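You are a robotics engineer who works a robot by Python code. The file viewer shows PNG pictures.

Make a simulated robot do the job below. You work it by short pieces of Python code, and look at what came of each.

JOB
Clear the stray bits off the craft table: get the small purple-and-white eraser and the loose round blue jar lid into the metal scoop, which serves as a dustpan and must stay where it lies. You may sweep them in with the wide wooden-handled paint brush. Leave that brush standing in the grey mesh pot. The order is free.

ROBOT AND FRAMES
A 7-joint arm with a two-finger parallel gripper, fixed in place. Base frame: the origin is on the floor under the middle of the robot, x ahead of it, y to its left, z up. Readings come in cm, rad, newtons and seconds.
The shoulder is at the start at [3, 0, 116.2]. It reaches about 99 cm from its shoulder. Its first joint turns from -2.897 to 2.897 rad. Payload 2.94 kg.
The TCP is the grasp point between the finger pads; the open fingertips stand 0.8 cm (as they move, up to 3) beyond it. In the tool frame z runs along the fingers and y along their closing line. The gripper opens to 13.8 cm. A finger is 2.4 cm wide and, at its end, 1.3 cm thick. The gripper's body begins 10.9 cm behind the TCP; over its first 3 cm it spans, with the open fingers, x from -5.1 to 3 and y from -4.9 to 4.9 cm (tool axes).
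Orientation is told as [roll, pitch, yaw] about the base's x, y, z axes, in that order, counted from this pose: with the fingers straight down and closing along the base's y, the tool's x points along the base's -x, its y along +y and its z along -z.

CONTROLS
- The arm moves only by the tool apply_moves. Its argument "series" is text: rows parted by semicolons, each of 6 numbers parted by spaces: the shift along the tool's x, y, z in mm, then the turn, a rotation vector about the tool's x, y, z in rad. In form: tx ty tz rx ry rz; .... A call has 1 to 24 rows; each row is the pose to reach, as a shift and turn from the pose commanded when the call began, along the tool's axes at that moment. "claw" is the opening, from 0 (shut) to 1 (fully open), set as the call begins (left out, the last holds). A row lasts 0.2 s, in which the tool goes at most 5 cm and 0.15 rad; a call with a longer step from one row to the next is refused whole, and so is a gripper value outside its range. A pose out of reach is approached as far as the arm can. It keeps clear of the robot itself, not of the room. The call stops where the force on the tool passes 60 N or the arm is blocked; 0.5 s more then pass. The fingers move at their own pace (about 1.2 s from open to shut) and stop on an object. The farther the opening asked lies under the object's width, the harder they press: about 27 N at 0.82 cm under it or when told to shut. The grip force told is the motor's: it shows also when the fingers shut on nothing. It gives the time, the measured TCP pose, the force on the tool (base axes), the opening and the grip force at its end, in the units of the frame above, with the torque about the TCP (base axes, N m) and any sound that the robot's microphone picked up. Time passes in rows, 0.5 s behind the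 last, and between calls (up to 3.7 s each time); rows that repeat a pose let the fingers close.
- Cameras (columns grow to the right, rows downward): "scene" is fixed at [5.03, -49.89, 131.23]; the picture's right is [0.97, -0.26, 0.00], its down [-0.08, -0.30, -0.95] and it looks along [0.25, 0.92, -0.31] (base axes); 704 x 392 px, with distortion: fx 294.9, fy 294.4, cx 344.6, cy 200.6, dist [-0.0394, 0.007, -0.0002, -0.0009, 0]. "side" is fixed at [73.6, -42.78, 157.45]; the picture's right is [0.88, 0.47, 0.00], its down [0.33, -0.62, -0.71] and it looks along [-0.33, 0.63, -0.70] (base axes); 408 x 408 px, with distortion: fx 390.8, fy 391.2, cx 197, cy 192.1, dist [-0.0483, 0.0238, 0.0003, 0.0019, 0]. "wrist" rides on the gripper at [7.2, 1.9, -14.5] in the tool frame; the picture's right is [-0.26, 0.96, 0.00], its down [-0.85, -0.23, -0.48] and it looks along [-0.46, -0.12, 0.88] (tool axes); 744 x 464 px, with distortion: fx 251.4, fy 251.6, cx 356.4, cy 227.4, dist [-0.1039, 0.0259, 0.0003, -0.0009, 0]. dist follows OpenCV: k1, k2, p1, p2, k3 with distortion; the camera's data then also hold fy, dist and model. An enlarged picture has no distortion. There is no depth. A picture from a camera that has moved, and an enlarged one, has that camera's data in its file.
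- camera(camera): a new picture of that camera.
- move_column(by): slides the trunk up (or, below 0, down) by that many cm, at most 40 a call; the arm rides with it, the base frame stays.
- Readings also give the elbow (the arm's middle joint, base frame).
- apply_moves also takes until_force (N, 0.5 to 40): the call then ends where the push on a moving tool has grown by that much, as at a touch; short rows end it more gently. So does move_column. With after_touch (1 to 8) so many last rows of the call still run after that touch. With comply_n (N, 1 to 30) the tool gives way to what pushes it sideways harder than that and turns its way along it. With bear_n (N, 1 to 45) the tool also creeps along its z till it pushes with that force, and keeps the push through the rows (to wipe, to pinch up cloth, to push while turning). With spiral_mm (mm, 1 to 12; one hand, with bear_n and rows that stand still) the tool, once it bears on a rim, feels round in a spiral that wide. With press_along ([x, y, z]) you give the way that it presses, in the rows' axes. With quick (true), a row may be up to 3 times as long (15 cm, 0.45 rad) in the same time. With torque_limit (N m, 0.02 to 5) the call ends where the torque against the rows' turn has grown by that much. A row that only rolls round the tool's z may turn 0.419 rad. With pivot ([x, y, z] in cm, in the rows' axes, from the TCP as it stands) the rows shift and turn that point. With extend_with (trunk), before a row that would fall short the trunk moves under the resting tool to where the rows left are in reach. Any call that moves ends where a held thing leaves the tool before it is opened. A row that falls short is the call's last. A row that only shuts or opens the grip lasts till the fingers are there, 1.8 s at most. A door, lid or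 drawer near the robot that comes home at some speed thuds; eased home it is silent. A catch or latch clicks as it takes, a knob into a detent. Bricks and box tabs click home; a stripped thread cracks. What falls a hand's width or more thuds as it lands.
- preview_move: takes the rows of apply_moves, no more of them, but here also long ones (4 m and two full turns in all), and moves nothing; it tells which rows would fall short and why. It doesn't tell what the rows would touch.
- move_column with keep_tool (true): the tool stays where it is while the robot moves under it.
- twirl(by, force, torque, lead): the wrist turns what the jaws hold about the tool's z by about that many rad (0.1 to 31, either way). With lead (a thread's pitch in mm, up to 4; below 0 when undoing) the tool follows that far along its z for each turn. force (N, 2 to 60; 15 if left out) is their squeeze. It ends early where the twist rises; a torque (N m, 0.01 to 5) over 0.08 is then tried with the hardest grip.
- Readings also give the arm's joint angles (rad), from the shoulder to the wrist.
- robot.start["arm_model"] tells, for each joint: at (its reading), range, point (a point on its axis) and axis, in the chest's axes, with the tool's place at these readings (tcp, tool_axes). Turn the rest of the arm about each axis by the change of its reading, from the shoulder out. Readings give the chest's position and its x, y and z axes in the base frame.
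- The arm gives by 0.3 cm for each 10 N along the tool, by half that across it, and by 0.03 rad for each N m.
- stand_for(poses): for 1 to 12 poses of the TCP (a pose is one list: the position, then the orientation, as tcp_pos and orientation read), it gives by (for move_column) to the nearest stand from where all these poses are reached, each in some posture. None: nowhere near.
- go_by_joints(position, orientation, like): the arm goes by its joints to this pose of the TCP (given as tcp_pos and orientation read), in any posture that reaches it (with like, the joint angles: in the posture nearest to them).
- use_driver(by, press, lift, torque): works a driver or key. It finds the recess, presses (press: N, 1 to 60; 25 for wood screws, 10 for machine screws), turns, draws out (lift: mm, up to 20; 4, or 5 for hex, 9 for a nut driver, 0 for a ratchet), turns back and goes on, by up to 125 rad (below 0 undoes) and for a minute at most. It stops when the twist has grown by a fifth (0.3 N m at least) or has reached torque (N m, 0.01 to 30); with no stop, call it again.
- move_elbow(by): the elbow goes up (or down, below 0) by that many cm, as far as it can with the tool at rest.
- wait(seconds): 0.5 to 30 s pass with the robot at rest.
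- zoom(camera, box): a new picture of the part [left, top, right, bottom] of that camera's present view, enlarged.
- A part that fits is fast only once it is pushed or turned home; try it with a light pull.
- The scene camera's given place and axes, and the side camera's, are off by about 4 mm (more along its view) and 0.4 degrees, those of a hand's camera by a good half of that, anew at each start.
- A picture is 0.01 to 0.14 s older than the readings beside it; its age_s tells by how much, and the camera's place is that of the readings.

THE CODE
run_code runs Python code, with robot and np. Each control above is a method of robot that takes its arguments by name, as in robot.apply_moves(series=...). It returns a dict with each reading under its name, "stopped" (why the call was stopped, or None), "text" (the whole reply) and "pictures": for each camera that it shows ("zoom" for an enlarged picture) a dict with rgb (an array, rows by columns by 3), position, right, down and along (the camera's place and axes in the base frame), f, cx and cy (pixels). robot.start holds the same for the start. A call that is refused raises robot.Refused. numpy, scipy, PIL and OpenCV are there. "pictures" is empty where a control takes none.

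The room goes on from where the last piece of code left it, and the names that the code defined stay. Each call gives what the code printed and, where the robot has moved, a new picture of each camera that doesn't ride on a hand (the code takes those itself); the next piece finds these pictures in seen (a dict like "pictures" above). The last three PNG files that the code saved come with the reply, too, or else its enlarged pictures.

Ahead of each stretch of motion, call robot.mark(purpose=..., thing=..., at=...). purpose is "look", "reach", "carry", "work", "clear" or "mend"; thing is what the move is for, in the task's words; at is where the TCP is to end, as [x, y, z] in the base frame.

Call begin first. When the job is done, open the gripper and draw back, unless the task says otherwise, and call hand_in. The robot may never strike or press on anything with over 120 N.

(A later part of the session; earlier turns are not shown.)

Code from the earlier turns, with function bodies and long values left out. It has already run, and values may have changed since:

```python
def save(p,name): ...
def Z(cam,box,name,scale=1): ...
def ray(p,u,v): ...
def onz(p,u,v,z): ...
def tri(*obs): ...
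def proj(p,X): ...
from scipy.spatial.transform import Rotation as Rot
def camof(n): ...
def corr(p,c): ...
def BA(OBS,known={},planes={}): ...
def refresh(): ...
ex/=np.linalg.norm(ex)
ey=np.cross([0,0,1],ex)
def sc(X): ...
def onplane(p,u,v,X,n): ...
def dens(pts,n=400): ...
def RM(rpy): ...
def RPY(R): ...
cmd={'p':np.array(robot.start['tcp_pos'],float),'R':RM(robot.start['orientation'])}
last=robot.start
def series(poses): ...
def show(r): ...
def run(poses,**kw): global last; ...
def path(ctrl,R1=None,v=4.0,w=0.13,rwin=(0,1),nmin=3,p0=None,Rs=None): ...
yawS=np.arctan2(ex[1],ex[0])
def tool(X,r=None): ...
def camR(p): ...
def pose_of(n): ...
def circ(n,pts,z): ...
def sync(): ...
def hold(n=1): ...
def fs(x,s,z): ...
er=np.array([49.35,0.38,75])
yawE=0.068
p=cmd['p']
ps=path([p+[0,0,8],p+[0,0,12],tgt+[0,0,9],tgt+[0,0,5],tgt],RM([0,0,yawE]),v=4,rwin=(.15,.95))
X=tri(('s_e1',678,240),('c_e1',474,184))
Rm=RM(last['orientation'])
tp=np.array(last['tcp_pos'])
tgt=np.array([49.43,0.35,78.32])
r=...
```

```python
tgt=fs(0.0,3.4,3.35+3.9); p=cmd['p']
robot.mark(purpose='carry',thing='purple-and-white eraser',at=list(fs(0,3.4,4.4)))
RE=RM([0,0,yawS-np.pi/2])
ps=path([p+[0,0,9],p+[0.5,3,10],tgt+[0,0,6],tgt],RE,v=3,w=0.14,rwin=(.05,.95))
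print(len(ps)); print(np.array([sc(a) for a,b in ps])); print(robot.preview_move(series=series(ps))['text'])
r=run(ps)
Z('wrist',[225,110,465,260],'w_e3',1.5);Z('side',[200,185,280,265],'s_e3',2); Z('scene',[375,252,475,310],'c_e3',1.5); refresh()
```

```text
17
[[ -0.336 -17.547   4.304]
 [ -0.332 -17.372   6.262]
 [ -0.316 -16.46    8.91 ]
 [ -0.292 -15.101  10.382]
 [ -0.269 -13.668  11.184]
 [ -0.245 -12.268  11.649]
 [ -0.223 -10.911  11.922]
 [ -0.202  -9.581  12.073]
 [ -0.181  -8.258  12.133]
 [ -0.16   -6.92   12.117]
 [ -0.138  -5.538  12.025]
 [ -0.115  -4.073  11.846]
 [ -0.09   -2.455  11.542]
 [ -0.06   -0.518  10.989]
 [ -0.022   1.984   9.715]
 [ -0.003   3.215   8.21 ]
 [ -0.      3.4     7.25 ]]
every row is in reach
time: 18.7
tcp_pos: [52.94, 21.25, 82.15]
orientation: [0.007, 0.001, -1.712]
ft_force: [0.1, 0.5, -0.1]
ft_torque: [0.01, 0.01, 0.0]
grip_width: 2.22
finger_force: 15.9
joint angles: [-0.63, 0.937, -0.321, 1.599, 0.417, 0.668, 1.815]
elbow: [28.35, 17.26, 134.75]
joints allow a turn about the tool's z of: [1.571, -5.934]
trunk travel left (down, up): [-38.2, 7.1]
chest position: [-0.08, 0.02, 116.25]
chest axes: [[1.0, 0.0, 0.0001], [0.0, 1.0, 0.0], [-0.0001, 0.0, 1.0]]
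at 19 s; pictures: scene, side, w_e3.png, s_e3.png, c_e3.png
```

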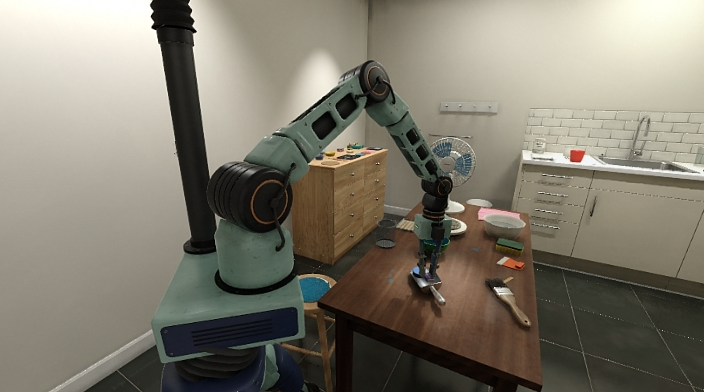

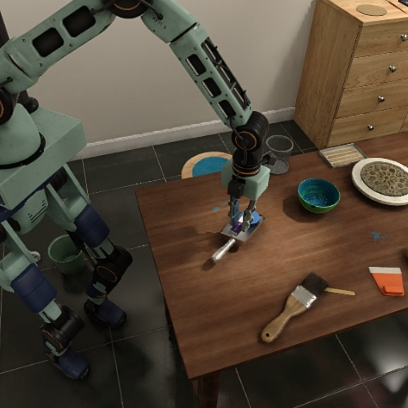

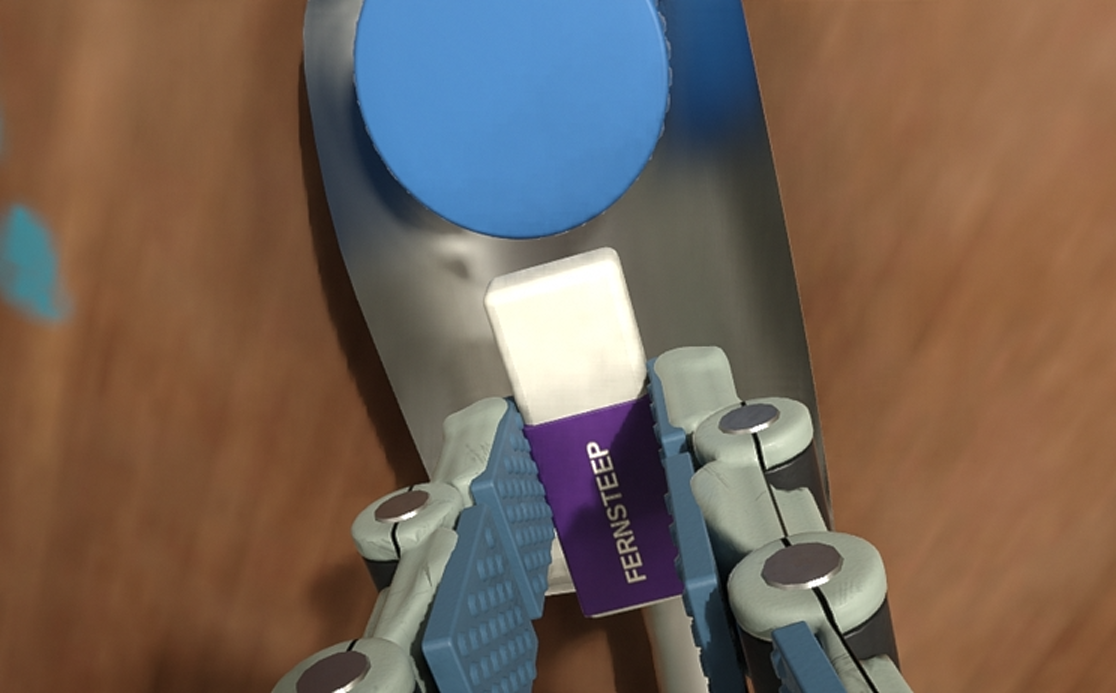

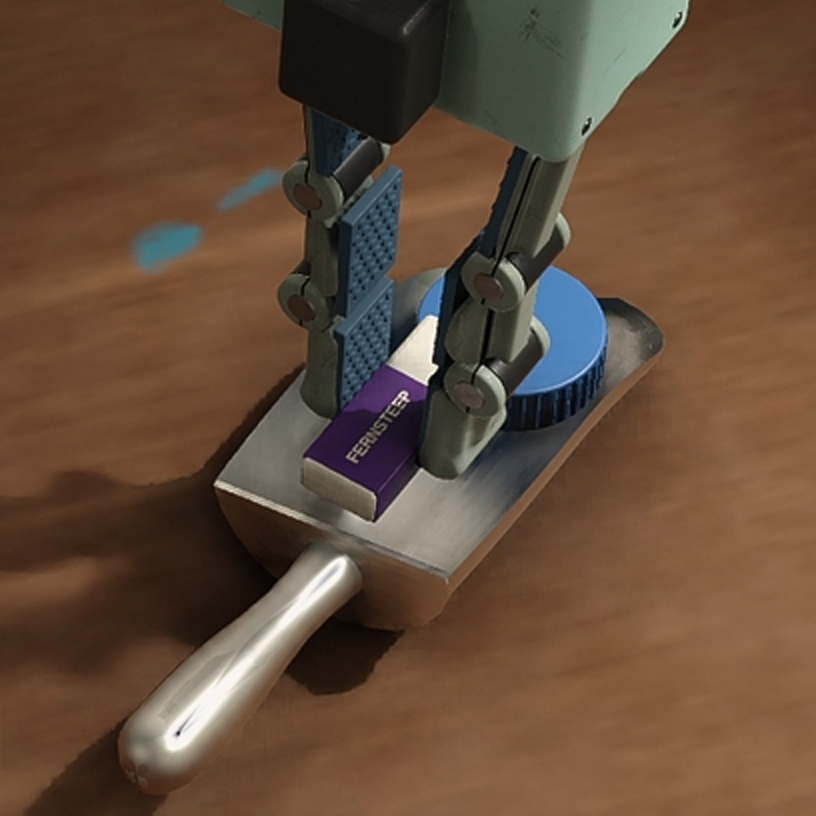

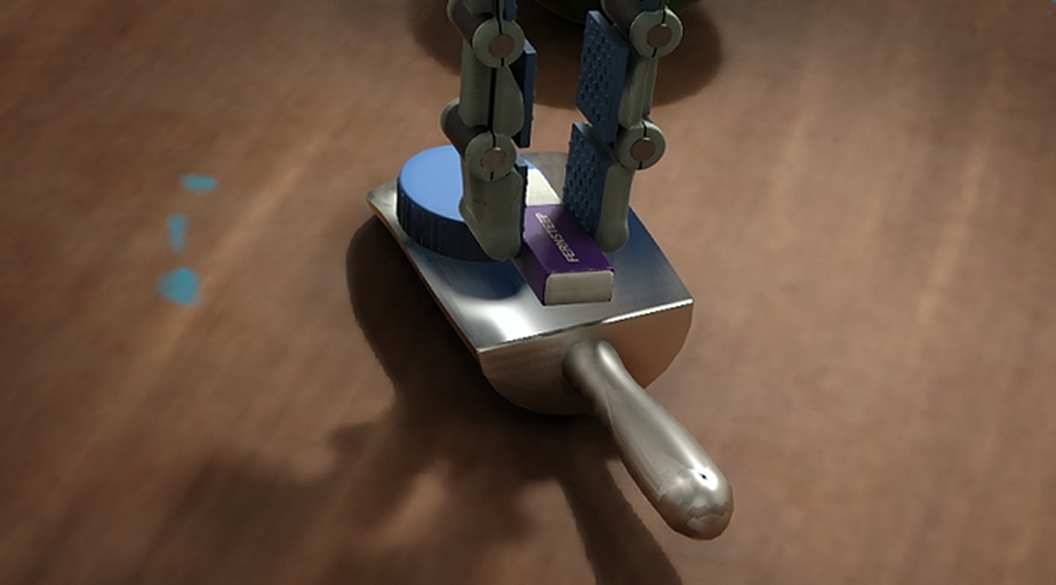

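```python
print('tcp',sc(last['tcp_pos']),sc(pose_of('w_e3')['tcp_pos']))
for a,b in [((303,457),(547,274)),((376,494),(613,268)),((374,521),(611,300)),((302,485),(545,305))]:
    X=tri(('s_e3',*a),('c_e3',*b)); print('rear',sc(X[0]),X[1])
print('front top',[sc(onz('w_e3',u,v,79.85)) for u,v in[(484,298),(619,260)]])
print('front bot',[sc(onz('w_e3',u,v,79.0)) for u,v in[(495,277),(605,247)]])
print('rear top',[sc(onz('w_e3',u,v,79.9)) for u,v in[(590,617),(680,599)]])
print('lid rear',[sc(onz('w_e3',u,v,77.58)) for u,v in[(520,238),(560,232),(590,219)]])
print('wall',[sc(onz('w_e3',u,v,78.0)) for u,v in[(560,594)]])
```

```text
tcp [0.143 3.625 7.15 ] [-0.069  3.468  7.226]
rear [-1.211  0.418  4.86 ] [0.03, 0.03]
rear [0.938 0.436 4.9  ] [0.03, 0.03]
rear [0.968 0.44  3.78 ] [0.01, 0.01]
rear [-1.172  0.424  3.75 ] [0.02, 0.02]
front top [array([-1.335,  6.532,  4.85 ]), array([0.846, 6.542, 4.85 ])]
front bot [array([-1.208,  6.605,  4.   ]), array([0.64 , 6.595, 4.   ])]
rear top [array([-1.339,  0.489,  4.9  ]), array([0.315, 0.421, 4.9  ])]
lid rear [array([-0.817,  6.808,  2.58 ]), array([-0.125,  6.722,  2.58 ]), array([0.431, 6.795, 2.58 ])]
wall [array([-2.111,  0.025,  3.   ])]
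at 19 s; pictures: none, as the robot has not moved
```

```python
p=cmd['p'].copy(); tgt=p+ex*0.08-ey*0.05+[0,0,-2.65]
robot.mark(purpose='carry',thing='purple-and-white eraser',at=list(tgt))
r=run([(p+(tgt-p)*k/8,cmd['R']) for k in range(1,9)],until_force=2.5)
print('tcp',sc(last['tcp_pos']))
Z('wrist',[225,110,465,260],'w_e4',1.5);Z('side',[200,185,280,265],'s_e4',2); Z('scene',[375,252,475,310],'c_e4',1.5); refresh()
```

```text
time: 20.7
tcp_pos: [52.85, 21.03, 79.59]
orientation: [0.007, 0.001, -1.712]
ft_force: [-0.6, 0.1, 0.2]
ft_torque: [-0.01, 0.01, 0.01]
grip_width: 2.22
finger_force: 16.0
joint angles: [-0.613, 0.991, -0.302, 1.581, 0.431, 0.63, 1.801]
elbow: [29.73, 17.71, 133.24]
joints allow a turn about the tool's z of: [1.571, -5.934]
trunk travel left (down, up): [-38.2, 7.1]
chest position: [-0.06, 0.02, 116.25]
chest axes: [[1.0, 0.0, -0.0001], [0.0, 1.0, 0.0], [0.0001, 0.0, 1.0]]
tcp [0.086 3.394 4.59 ]
at 21 s; pictures: scene, side, w_e4.png, s_e4.png, c_e4.png
```

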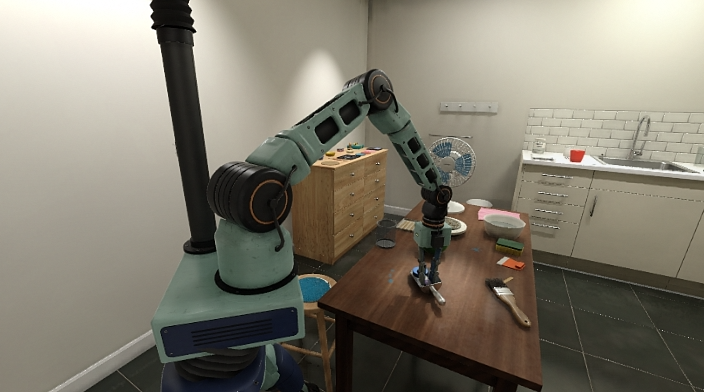

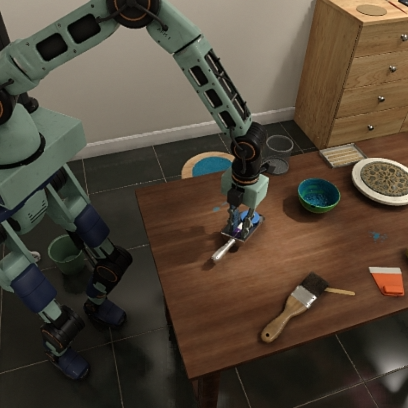

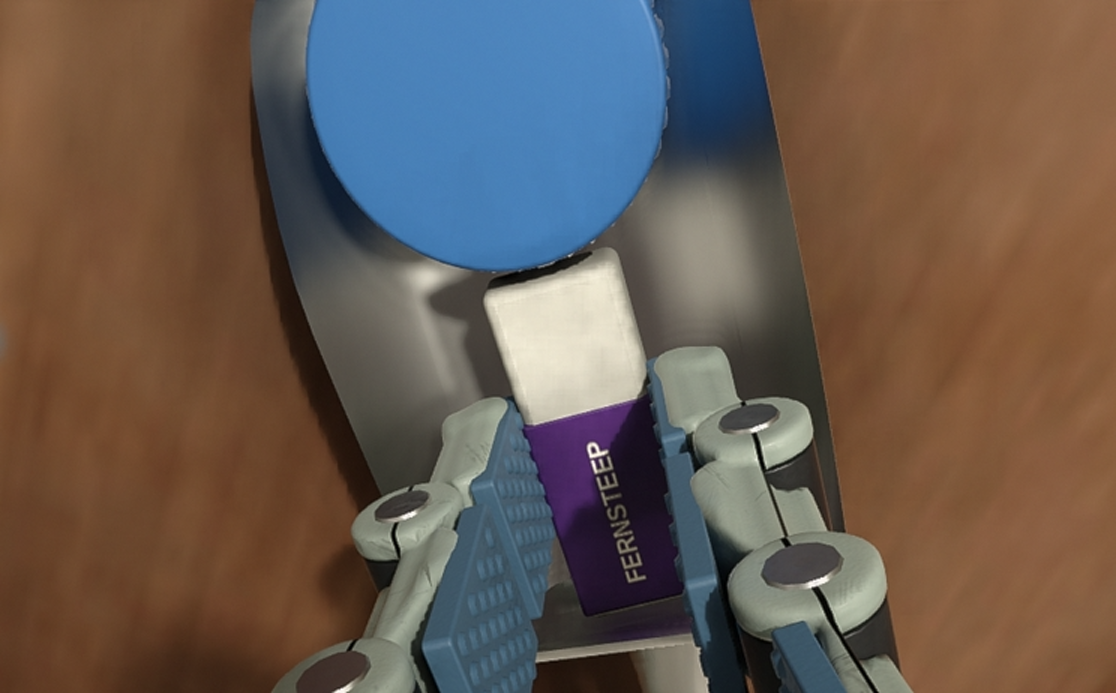

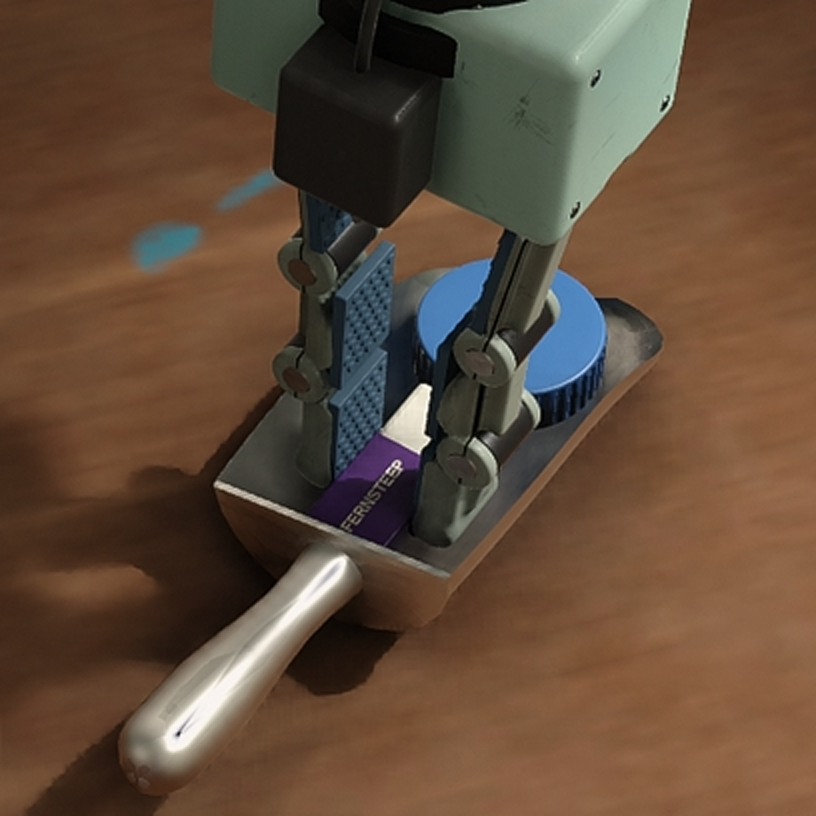

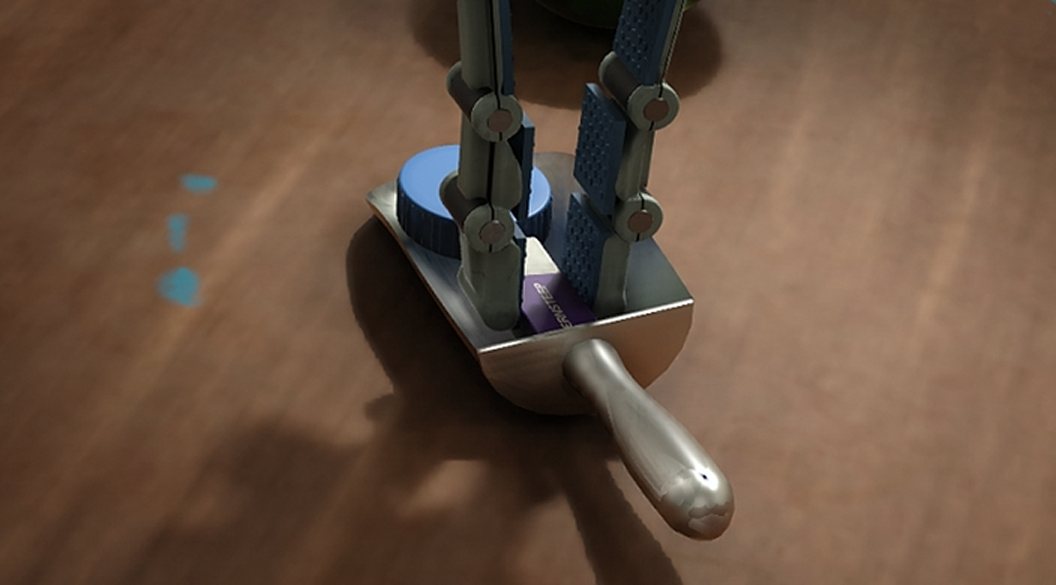

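```python
robot.mark(purpose='clear',thing='purple-and-white eraser',at=list(cmd['p']))
r=run(hold(1),claw=0.2)
Z('wrist',[225,110,465,260],'w_e5',1.5);Z('side',[200,185,280,265],'s_e5',2); refresh()
ang=np.radians(72.6); a=np.array([np.cos(ang),np.sin(ang),0]); UZ=np.array([0,0,1.]); t=np.radians(25)
def RG_(a,t):
    z=-np.cos(t)*UZ+np.sin(t)*a; x=np.cos(t)*a+np.sin(t)*UZ; return np.stack([x,np.cross(z,x),z],1)
def RP_(phi,t):
    h=np.array([np.cos(phi),np.sin(phi),0]); z=np.cos(t)*h-np.sin(t)*UZ; x=-np.cos(t)*UZ-np.sin(t)*h; return np.stack([x,np.cross(z,x),z],1)
RG=RG_(a,t); neck=np.array([71.55,4.6,75.0]); pg=neck-0.7*a+[0,0,3.35]
pot=np.array([51.97,52.69,75.])
for phi in (-20,0,20,45):
    RP=RP_(np.radians(phi),t); pp=pot+[0,0,14.2]-2.4*RP[:,2]
    ps=[(cmd['p']+[0,0,8],cmd['R']),(pg+[0,0,6],RG),(pg,RG),(pg+[0,0,10],RG),(pp+[0,0,13],RP),(pp,RP),(pp-10*RP[:,2],RP)]
    print(phi,np.degrees(Rot.from_matrix(RG.T@RP).magnitude()),robot.preview_move(series=series(ps))['text'])
```

```text
time: 21.3
tcp_pos: [52.82, 21.04, 79.6]
orientation: [-0.005, 0.001, -1.713]
ft_force: [0.2, 0.1, -0.2]
mean force: [-0.1, 0.07, -0.16]
ft_torque: [0.0, -0.06, 0.04]
grip_width: 2.71
finger_force: 0.1
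joint angles: [-0.607, 0.995, -0.3, 1.574, 0.431, 0.642, 1.799]
elbow: [29.74, 17.21, 133.03]
joints allow a turn about the tool's z of: [1.571, -5.934]
trunk travel left (down, up): [-38.2, 7.1]
chest position: [-0.08, 0.02, 116.25]
chest axes: [[1.0, 0.0, 0.0001], [0.0, 1.0, 0.0], [-0.0001, 0.0, 1.0]]
-20 118.51041536930178 every row is in reach
0 130.50545155101756 every row is in reach
20 143.48373005257105 every row is in reach
45 160.57916170638222 every row is in reach
at 21 s; pictures: scene, side, w_e5.png, s_e5.png
```

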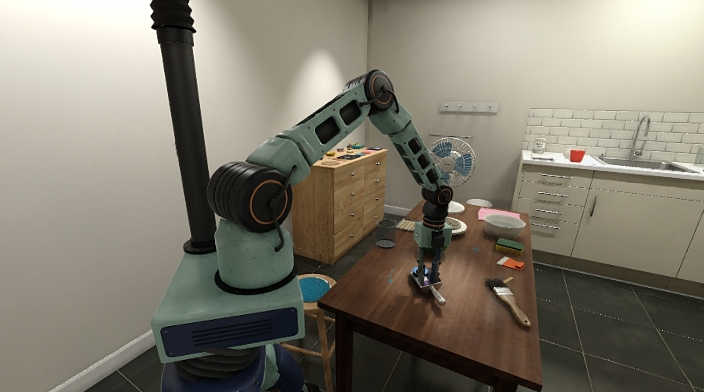

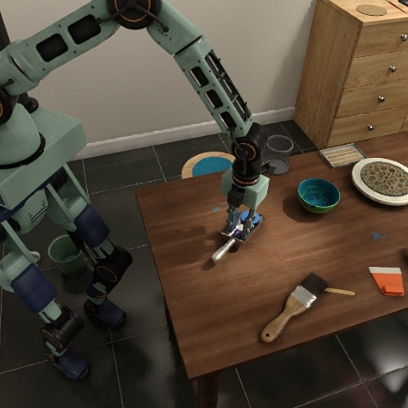

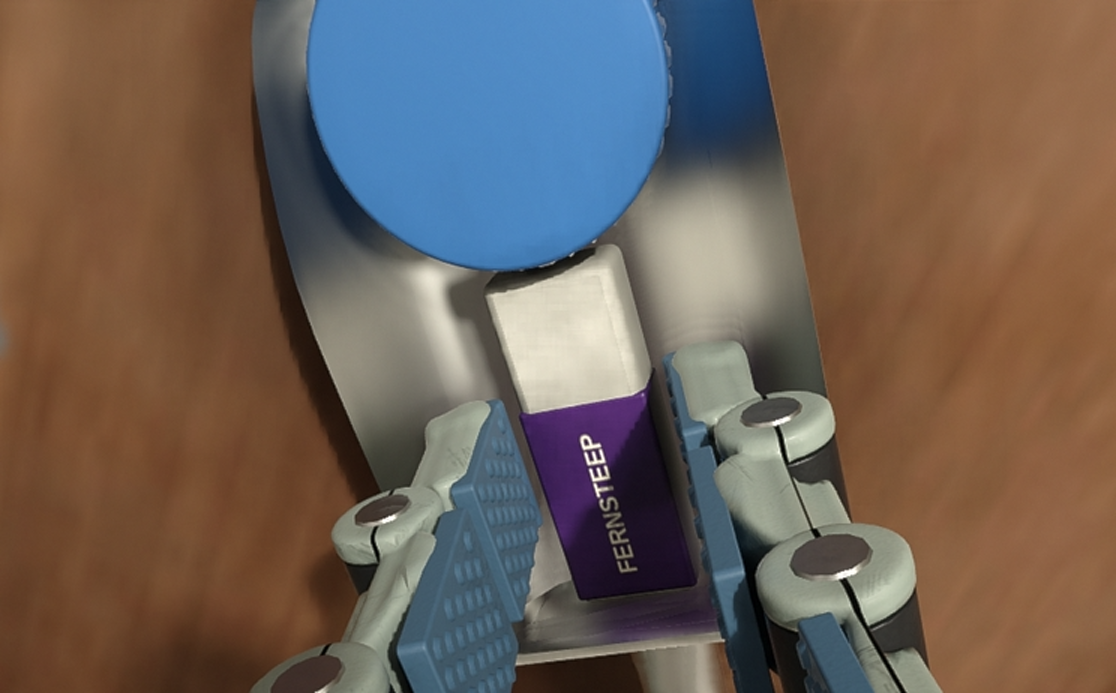

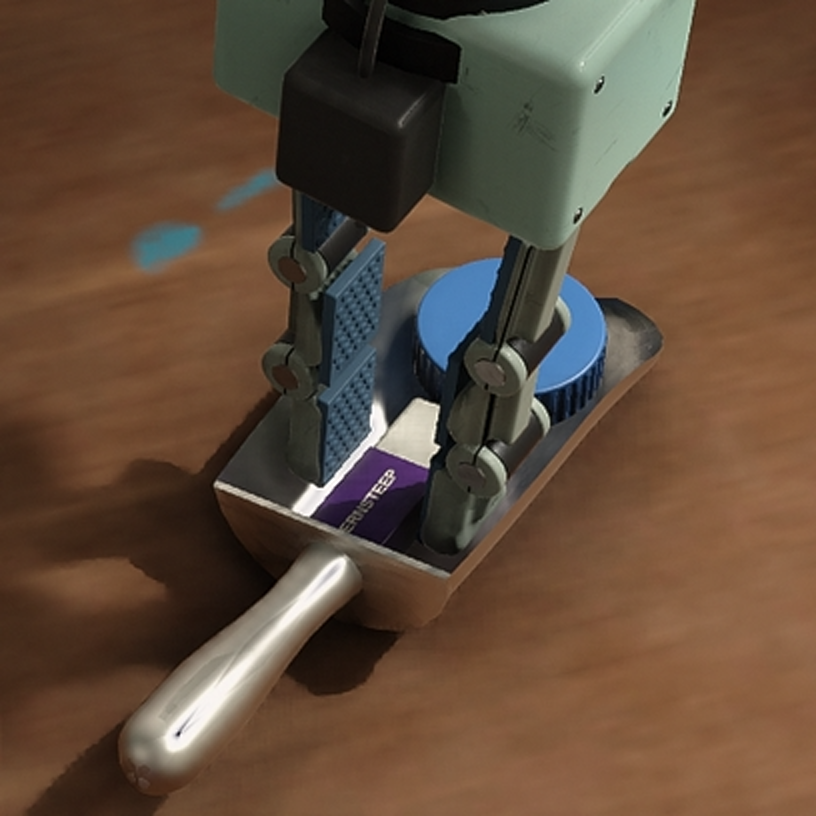

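```python
p=cmd['p']; tgt=pg+[0,0,5]
robot.mark(purpose='reach',thing='wide wooden-handled paint brush',at=list(pg))
ps=path([p+[0,0,9],p+[0,0,11],tgt+[0,0,6],tgt],RG,v=4,rwin=(.18,.98))
print(np.array([sc(x) for x,b in ps]))
r=run(ps)
Z('wrist',[130,0,580,281],'w_b1',1.6);Z('side',[200,185,280,265],'s_b1',2); Z('scene',[455,250,575,322],'c_b1',1.5); refresh()
```

```text
[[  0.084   3.347   5.829]
 [  0.204   3.265   8.282]
 [  1.428   2.426  11.58 ]
 [  4.118   0.582  13.208]
 [  7.13   -1.483  13.685]
 [ 10.169  -3.566  13.621]
 [ 13.189  -5.637  13.191]
 [ 16.158  -7.672  12.398]
 [ 18.987  -9.611  11.062]
 [ 20.531 -10.669   9.504]
 [ 20.835 -10.878   8.35 ]]
time: 23.9
tcp_pos: [71.19, 3.84, 83.11]
orientation: [-0.004, 0.436, -1.874]
ft_force: [0.4, -0.3, -0.1]
ft_torque: [-0.01, -0.03, 0.0]
grip_width: 2.71
finger_force: 0.0
joint angles: [0.063, 1.218, -0.098, 0.976, 0.646, 0.963, 1.398]
elbow: [37.5, -2.74, 125.53]
joints allow a turn about the tool's z of: [1.745, -5.061]
trunk travel left (down, up): [-38.2, 7.1]
chest position: [-0.06, 0.01, 116.22]
chest axes: [[1.0, -0.0001, -0.0001], [0.0001, 1.0, 0.0001], [0.0001, -0.0001, 1.0]]
at 24 s; pictures: scene, side, w_b1.png, s_b1.png, c_b1.png
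```

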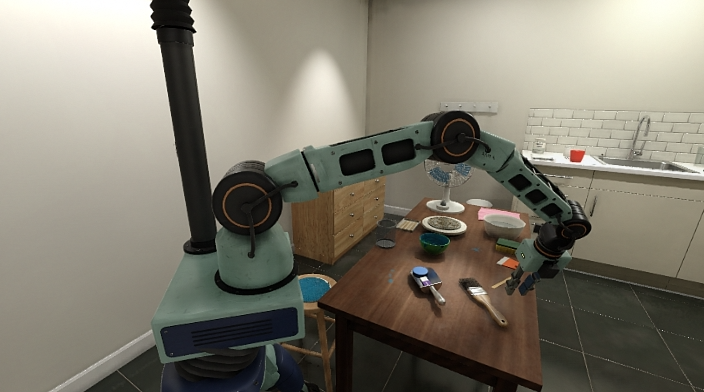

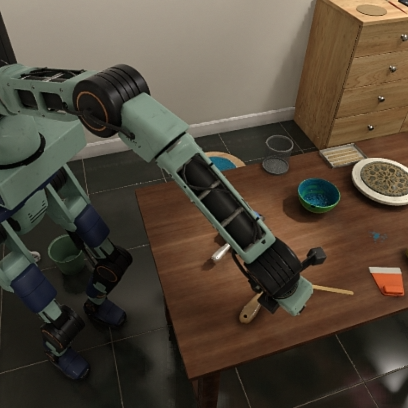

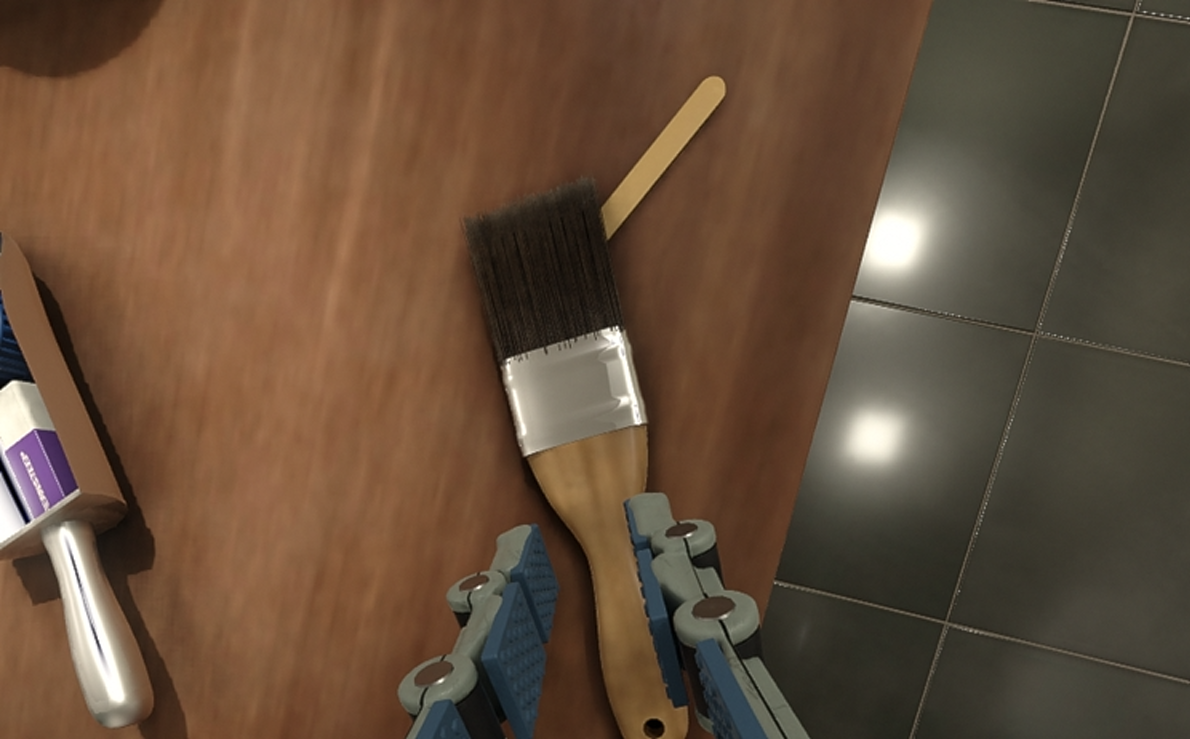

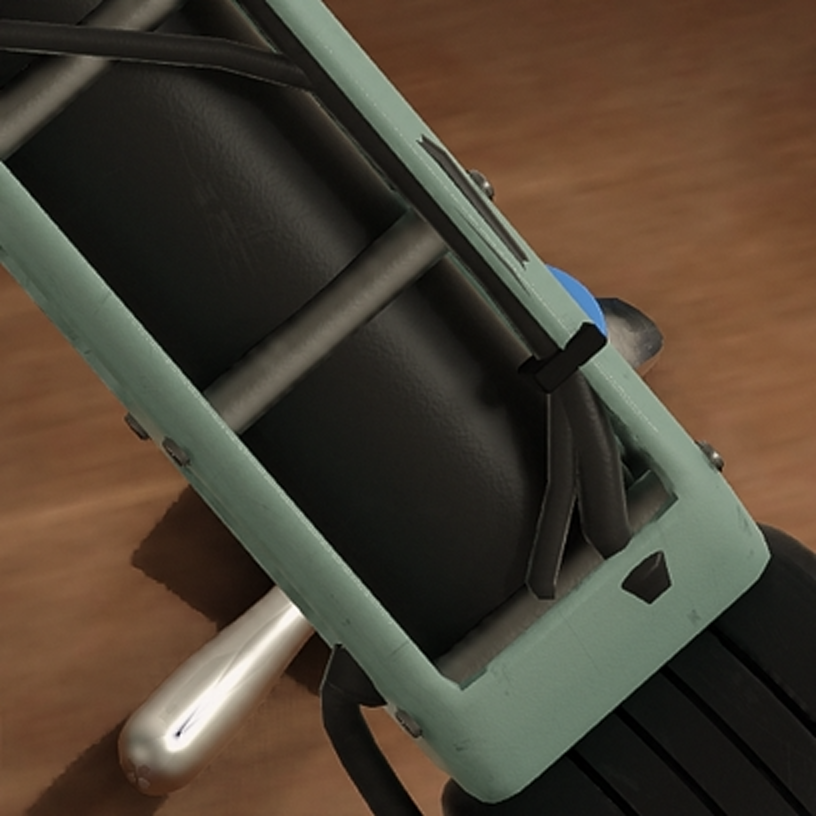

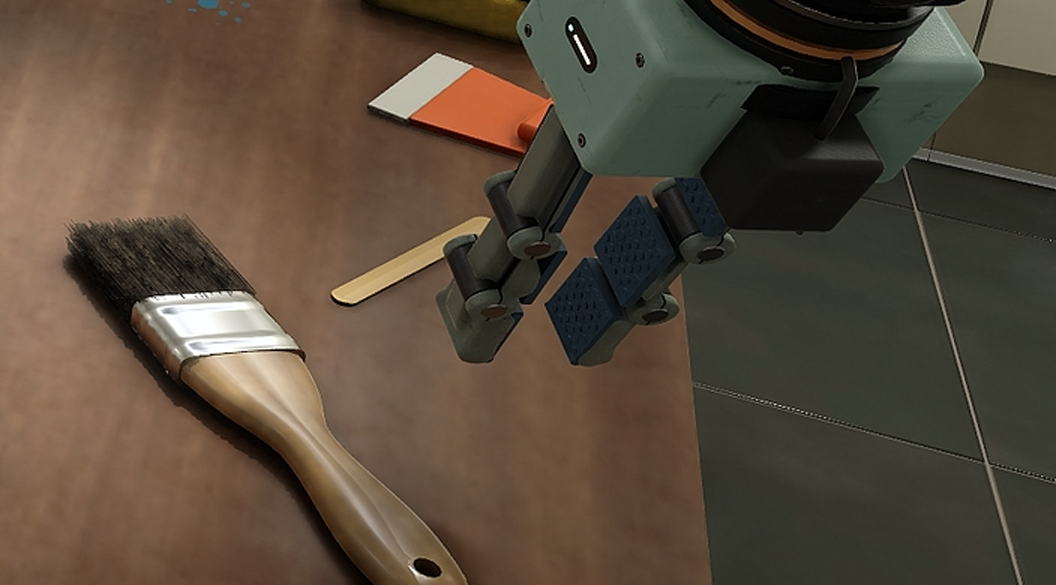

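```python
Z('wrist',[130,30,580,311],'w_b2',1.6);Z('side',[225,250,325,350],'s_b2',2); Z('scene',[420,265,540,337],'c_b2',1.5); refresh()
print(pose_of('w_b2'))
```

```text
{'tcp_pos': array([71.321,  3.772, 83.165]), 'orientation': array([-0.005,  0.432, -1.878])}
at 24 s; pictures: w_b2.png, s_b2.png, c_b2.png
```

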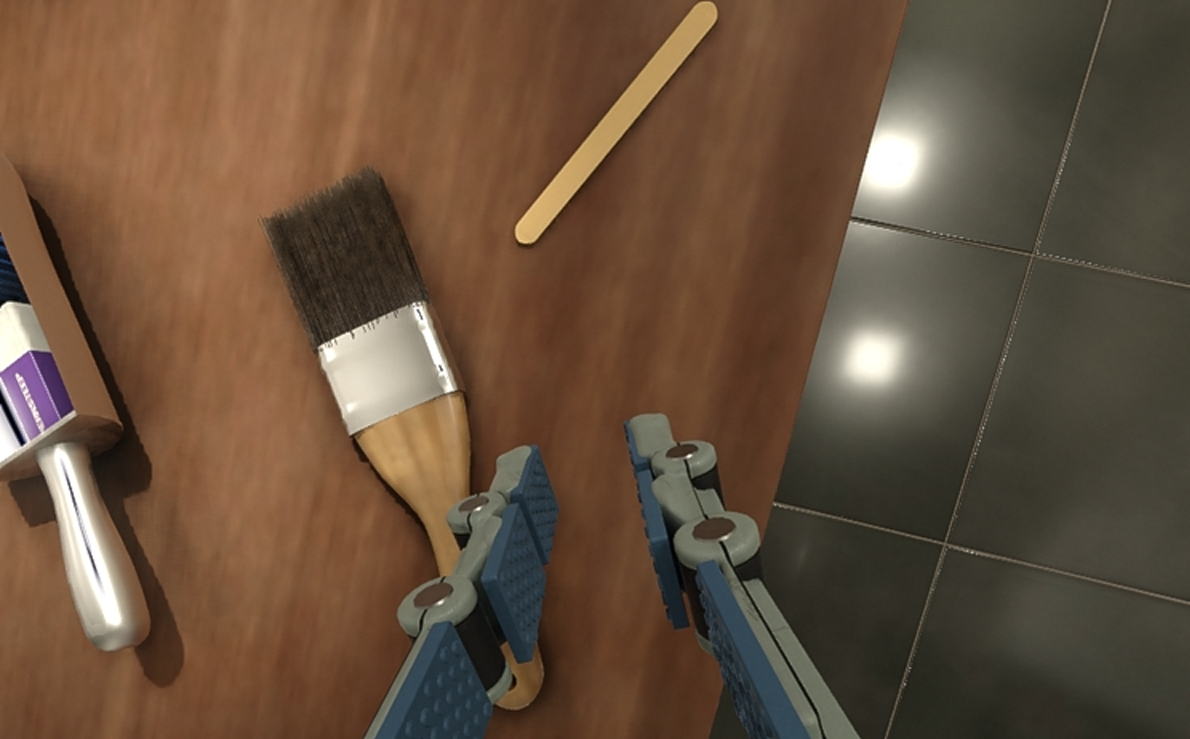

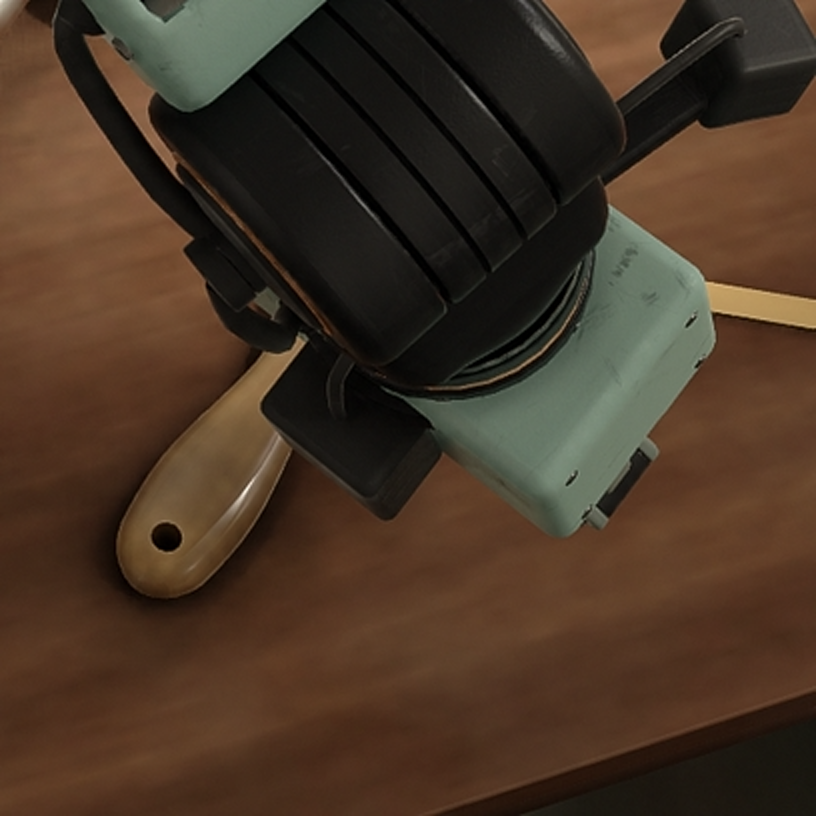

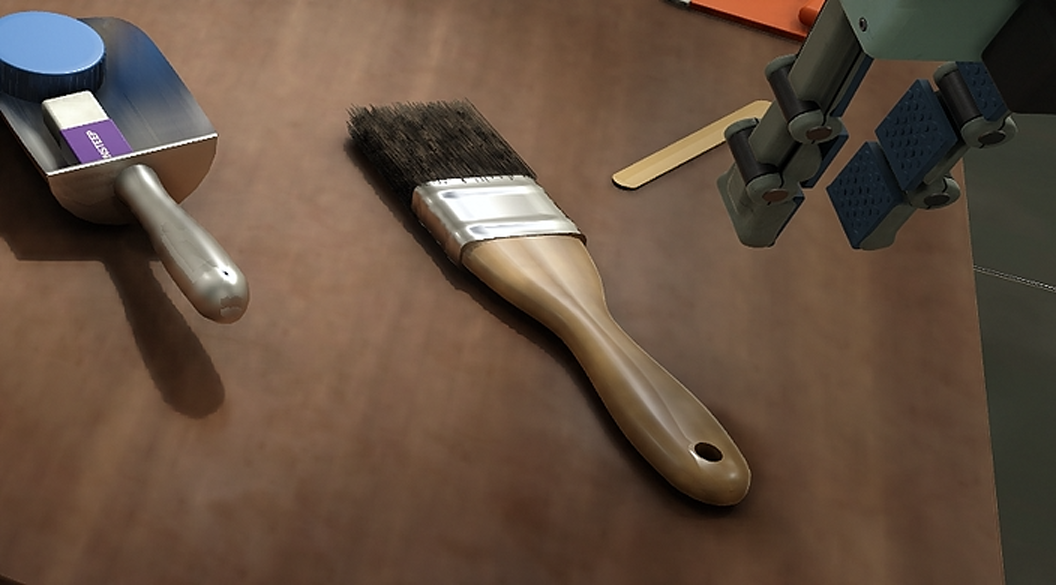

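```python
H=tri(('s_b2',166,537),('c_b2',707,452)); print('hole',H)
print('ferr',tri(('w_b2',352,436),('c_b2',464,246)),tri(('w_b2',464,390),('c_b2',584,236)),tri(('w_b2',318,349),('c_b2',414,186)),tri(('w_b2',427,301),('c_b2',533,178)))
def mid(n,A,B,z): 
    X,Y=onz(n,*A,z),onz(n,*B,z); return (X+Y)/2,np.linalg.norm(X-Y)
print('new',mid('w_b2',(349,437),(466,390),76.1),mid('w_b2',(317,349),(429,301),76.1),mid('w_b2',(259,218),(374,165),76.1),onz('w_b2',518,709,75.75))
print('old',mid('w_b1',(522,458),(648,424),76.1),mid('w_b1',(499,360),(624,325),76.1),mid('w_b1',(460,218),(594,175),76.1),onz('w_b1',654,728,76.27),onz('w_b1',721,78,75.1))
print('neck',onz('c_b2',563,335,75.6),onz('c_b2',606,305,76.0),'old',onz('c_br',545,365,75.6),onz('c_br',594,323,76.0))
print([onz('w_b2',u,v,75.75) for u,v in[(385,480),(410,507),(425,530),(436,555),(441,575)]])
print([onz('w_b1',u,v,75.75) for u,v in[(548,503),(570,530),(585,555),(593,580),(596,610),(600,655),(608,700)]])
```

```text
hole (array([63.55, -0.24, 76.32]), [0.02, 0.02])
ferr (array([63.31, 11.68, 76.08]), [0.01, 0.01]) (array([68.24, 10.83, 76.08]), [0.15, 0.15]) (array([63.97, 15.47, 76.04]), [0.06, 0.06]) (array([68.88, 14.53, 76.12]), [0.1, 0.1])
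new (array([65.795, 11.173, 76.1  ]), np.float64(5.310784342495553)) (array([66.495, 14.901, 76.1  ]), np.float64(5.103513910079651)) (array([67.376, 20.562, 76.1  ]), np.float64(5.266237621618594)) [63.127 -1.545 75.75 ]
old (array([72.919,  9.105, 76.1  ]), np.float64(5.102599760430621)) (array([74.107, 12.796, 76.1  ]), np.float64(5.035578795648475)) (array([75.839, 18.16 , 76.1  ]), np.float64(5.386211375472879)) [69.434 -1.96  76.27 ] [84.423 18.079 75.1  ]
neck [63.831  6.82  75.6  ] [66.153  7.411 76.   ] old [70.238  4.138 75.6  ] [72.98   5.027 76.   ]
[array([63.401,  9.505, 75.75 ]), array([63.715,  7.997, 75.75 ]), array([63.748,  6.857, 75.75 ]), array([63.588,  5.733, 75.75 ]), array([63.318,  4.916, 75.75 ])]
[array([70.406,  7.898, 75.75 ]), array([70.601,  6.51 , 75.75 ]), array([70.596,  5.34 , 75.75 ]), array([70.349,  4.316, 75.75 ]), array([69.821,  3.22 , 75.75 ]), array([69.006,  1.574, 75.75 ]), array([68.325, -0.17 , 75.75 ])]
at 24 s; pictures: none, as the robot has not moved
```

```python
ang=np.radians(79.3); a=np.array([np.cos(ang),np.sin(ang),0]); RG=RG_(a,t)
neck=np.array([64.9,6.75,75.]); pg=neck-0.68*a+[0,0,3.48]
robot.mark(purpose='reach',thing='wide wooden-handled paint brush',at=list(pg))
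ps=path([pg+[0,0,5],pg+[0,0,4.5],pg],RG,v=2.2,rwin=(0,.75))
print(np.array([x for x,b in ps]))
r=run(ps,claw=0.38)
Z('wrist',[130,30,580,311],'w_b3',1.6); Z('scene',[435,265,535,325],'c_b3',1.5); refresh()
print(pose_of('w_b3'))
```

```text
[[70.671  4.151 83.361]
 [69.332  4.59  83.365]
 [67.327  5.246 83.251]
 [65.47   5.854 82.539]
 [64.816  6.068 80.593]
 [64.775  6.081 79.185]
 [64.774  6.082 78.48 ]]
time: 26.0
tcp_pos: [64.98, 6.02, 78.62]
orientation: [-0.003, 0.436, -1.766]
ft_force: [0.1, 0.0, -0.5]
ft_torque: [-0.01, 0.01, -0.01]
grip_width: 5.23
finger_force: 0.1
joint angles: [0.075, 1.161, -0.023, 1.264, 0.667, 0.789, 1.183]
elbow: [37.35, -2.45, 127.27]
joints allow a turn about the tool's z of: [1.92, -5.061]
trunk travel left (down, up): [-38.2, 7.1]
chest position: [-0.06, 0.01, 116.22]
chest axes: [[1.0, 0.0, -0.0001], [0.0, 1.0, 0.0001], [0.0001, -0.0001, 1.0]]
{'tcp_pos': array([64.677,  5.986, 78.547]), 'orientation': array([-0.007,  0.435, -1.768])}
at 26 s; pictures: scene, side, w_b3.png, c_b3.png
```

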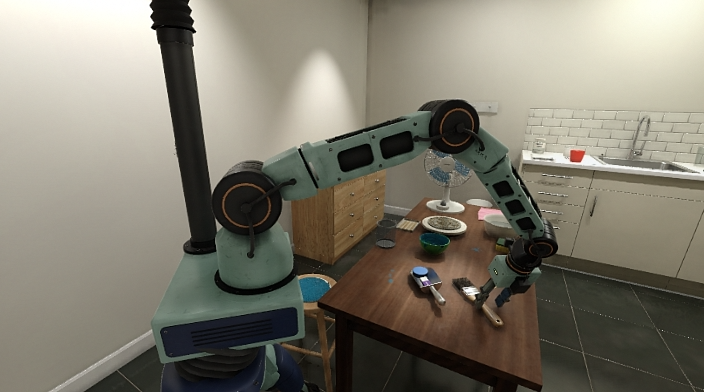

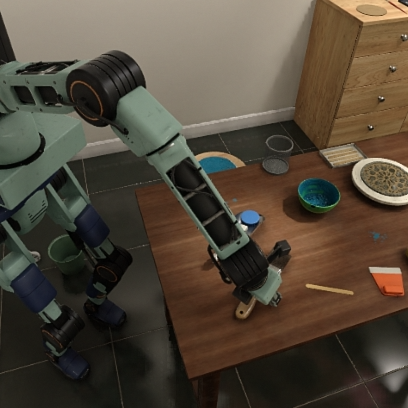

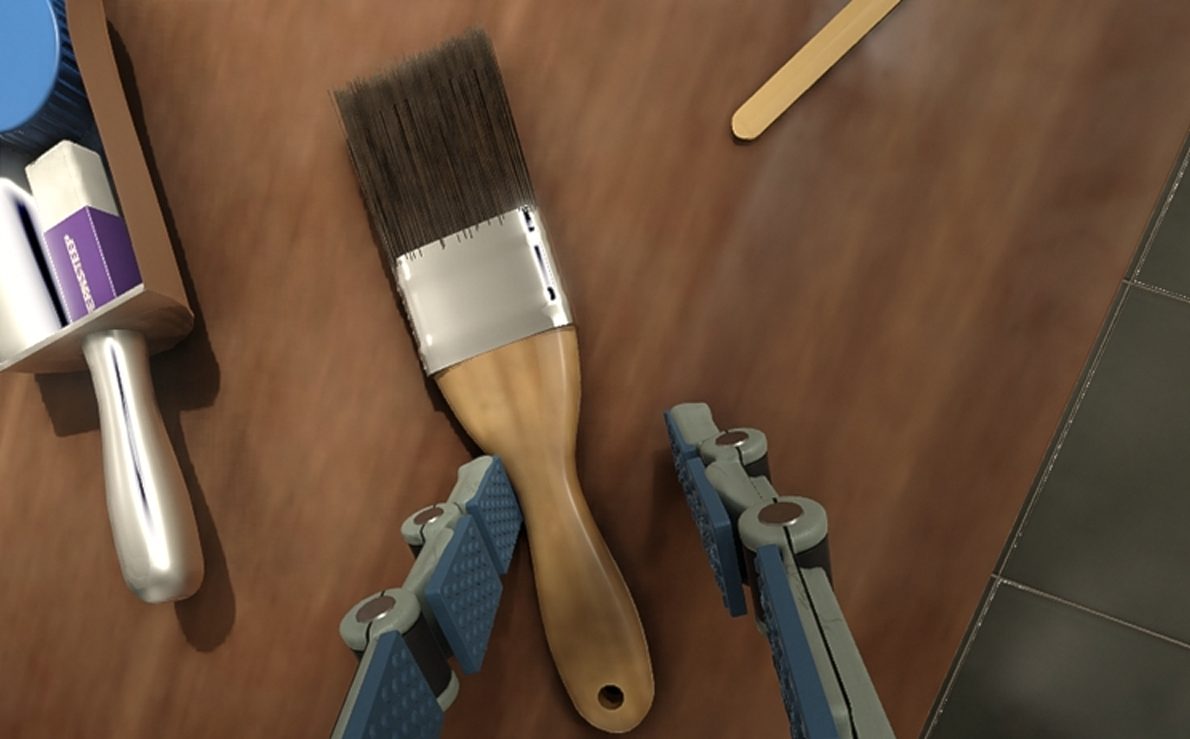

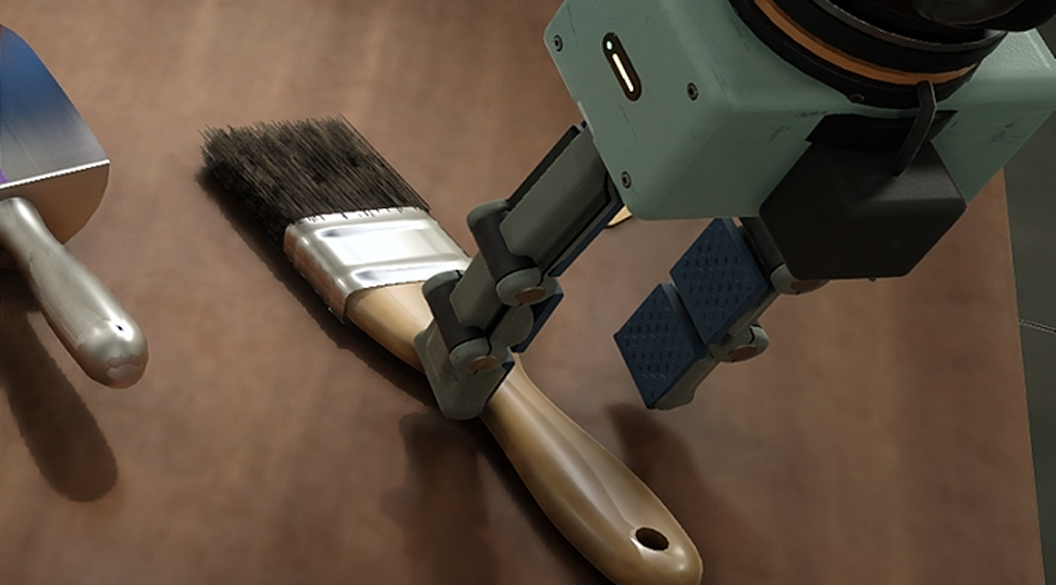

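```python
print('hole',tri(('w_b3',610,697),('c_b3',652,539)),onz('c_b3',652,539,76.3))
print('now',mid('w_b3',(427,378),(575,325),76.1),mid('w_b3',(394,260),(535,205),76.1),mid('w_b3',(330,90),(487,27),76.1))
print([onz('w_b3',u,v,75.75) for u,v in[(578,420),(576,450),(580,480),(594,520),(620,570)]])
X=tri(('w_b3',666,411),('c_b3',613,336)); print('front corner R',X,tool(X[0]))
Rm=RM(last['orientation'])
print('low corner',onplane('c_b3',648,409,X[0],Rm[:,1]))
Z('wrist',[130,30,580,311],'w_b4',1.6); Z('scene',[435,265,535,325],'c_b4',1.5);Z('side',[225,250,325,350],'s_b4',2); refresh()
```

```text
hole (array([62.25,  0.28, 76.38]), [0.12, 0.12]) [62.422  0.273 76.3  ]
now (array([63.625, 11.804, 76.1  ]), np.float64(5.069513088318823)) (array([64.181, 15.633, 76.1  ]), np.float64(4.833291861783826)) (array([64.89 , 21.168, 76.1  ]), np.float64(5.3421445656466595))
[array([64.936,  8.833, 75.75 ]), array([64.468,  7.996, 75.75 ]), array([64.173,  7.069, 75.75 ]), array([64.034,  5.705, 75.75 ]), array([64.113,  3.877, 75.75 ])]
front corner R (array([67.58,  7.74, 76.6 ]), [0.06, 0.06]) [1.134 2.225 2.75 ]
low corner [67.139  5.506 75.668]
at 26 s; pictures: w_b4.png, c_b4.png, s_b4.png
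```

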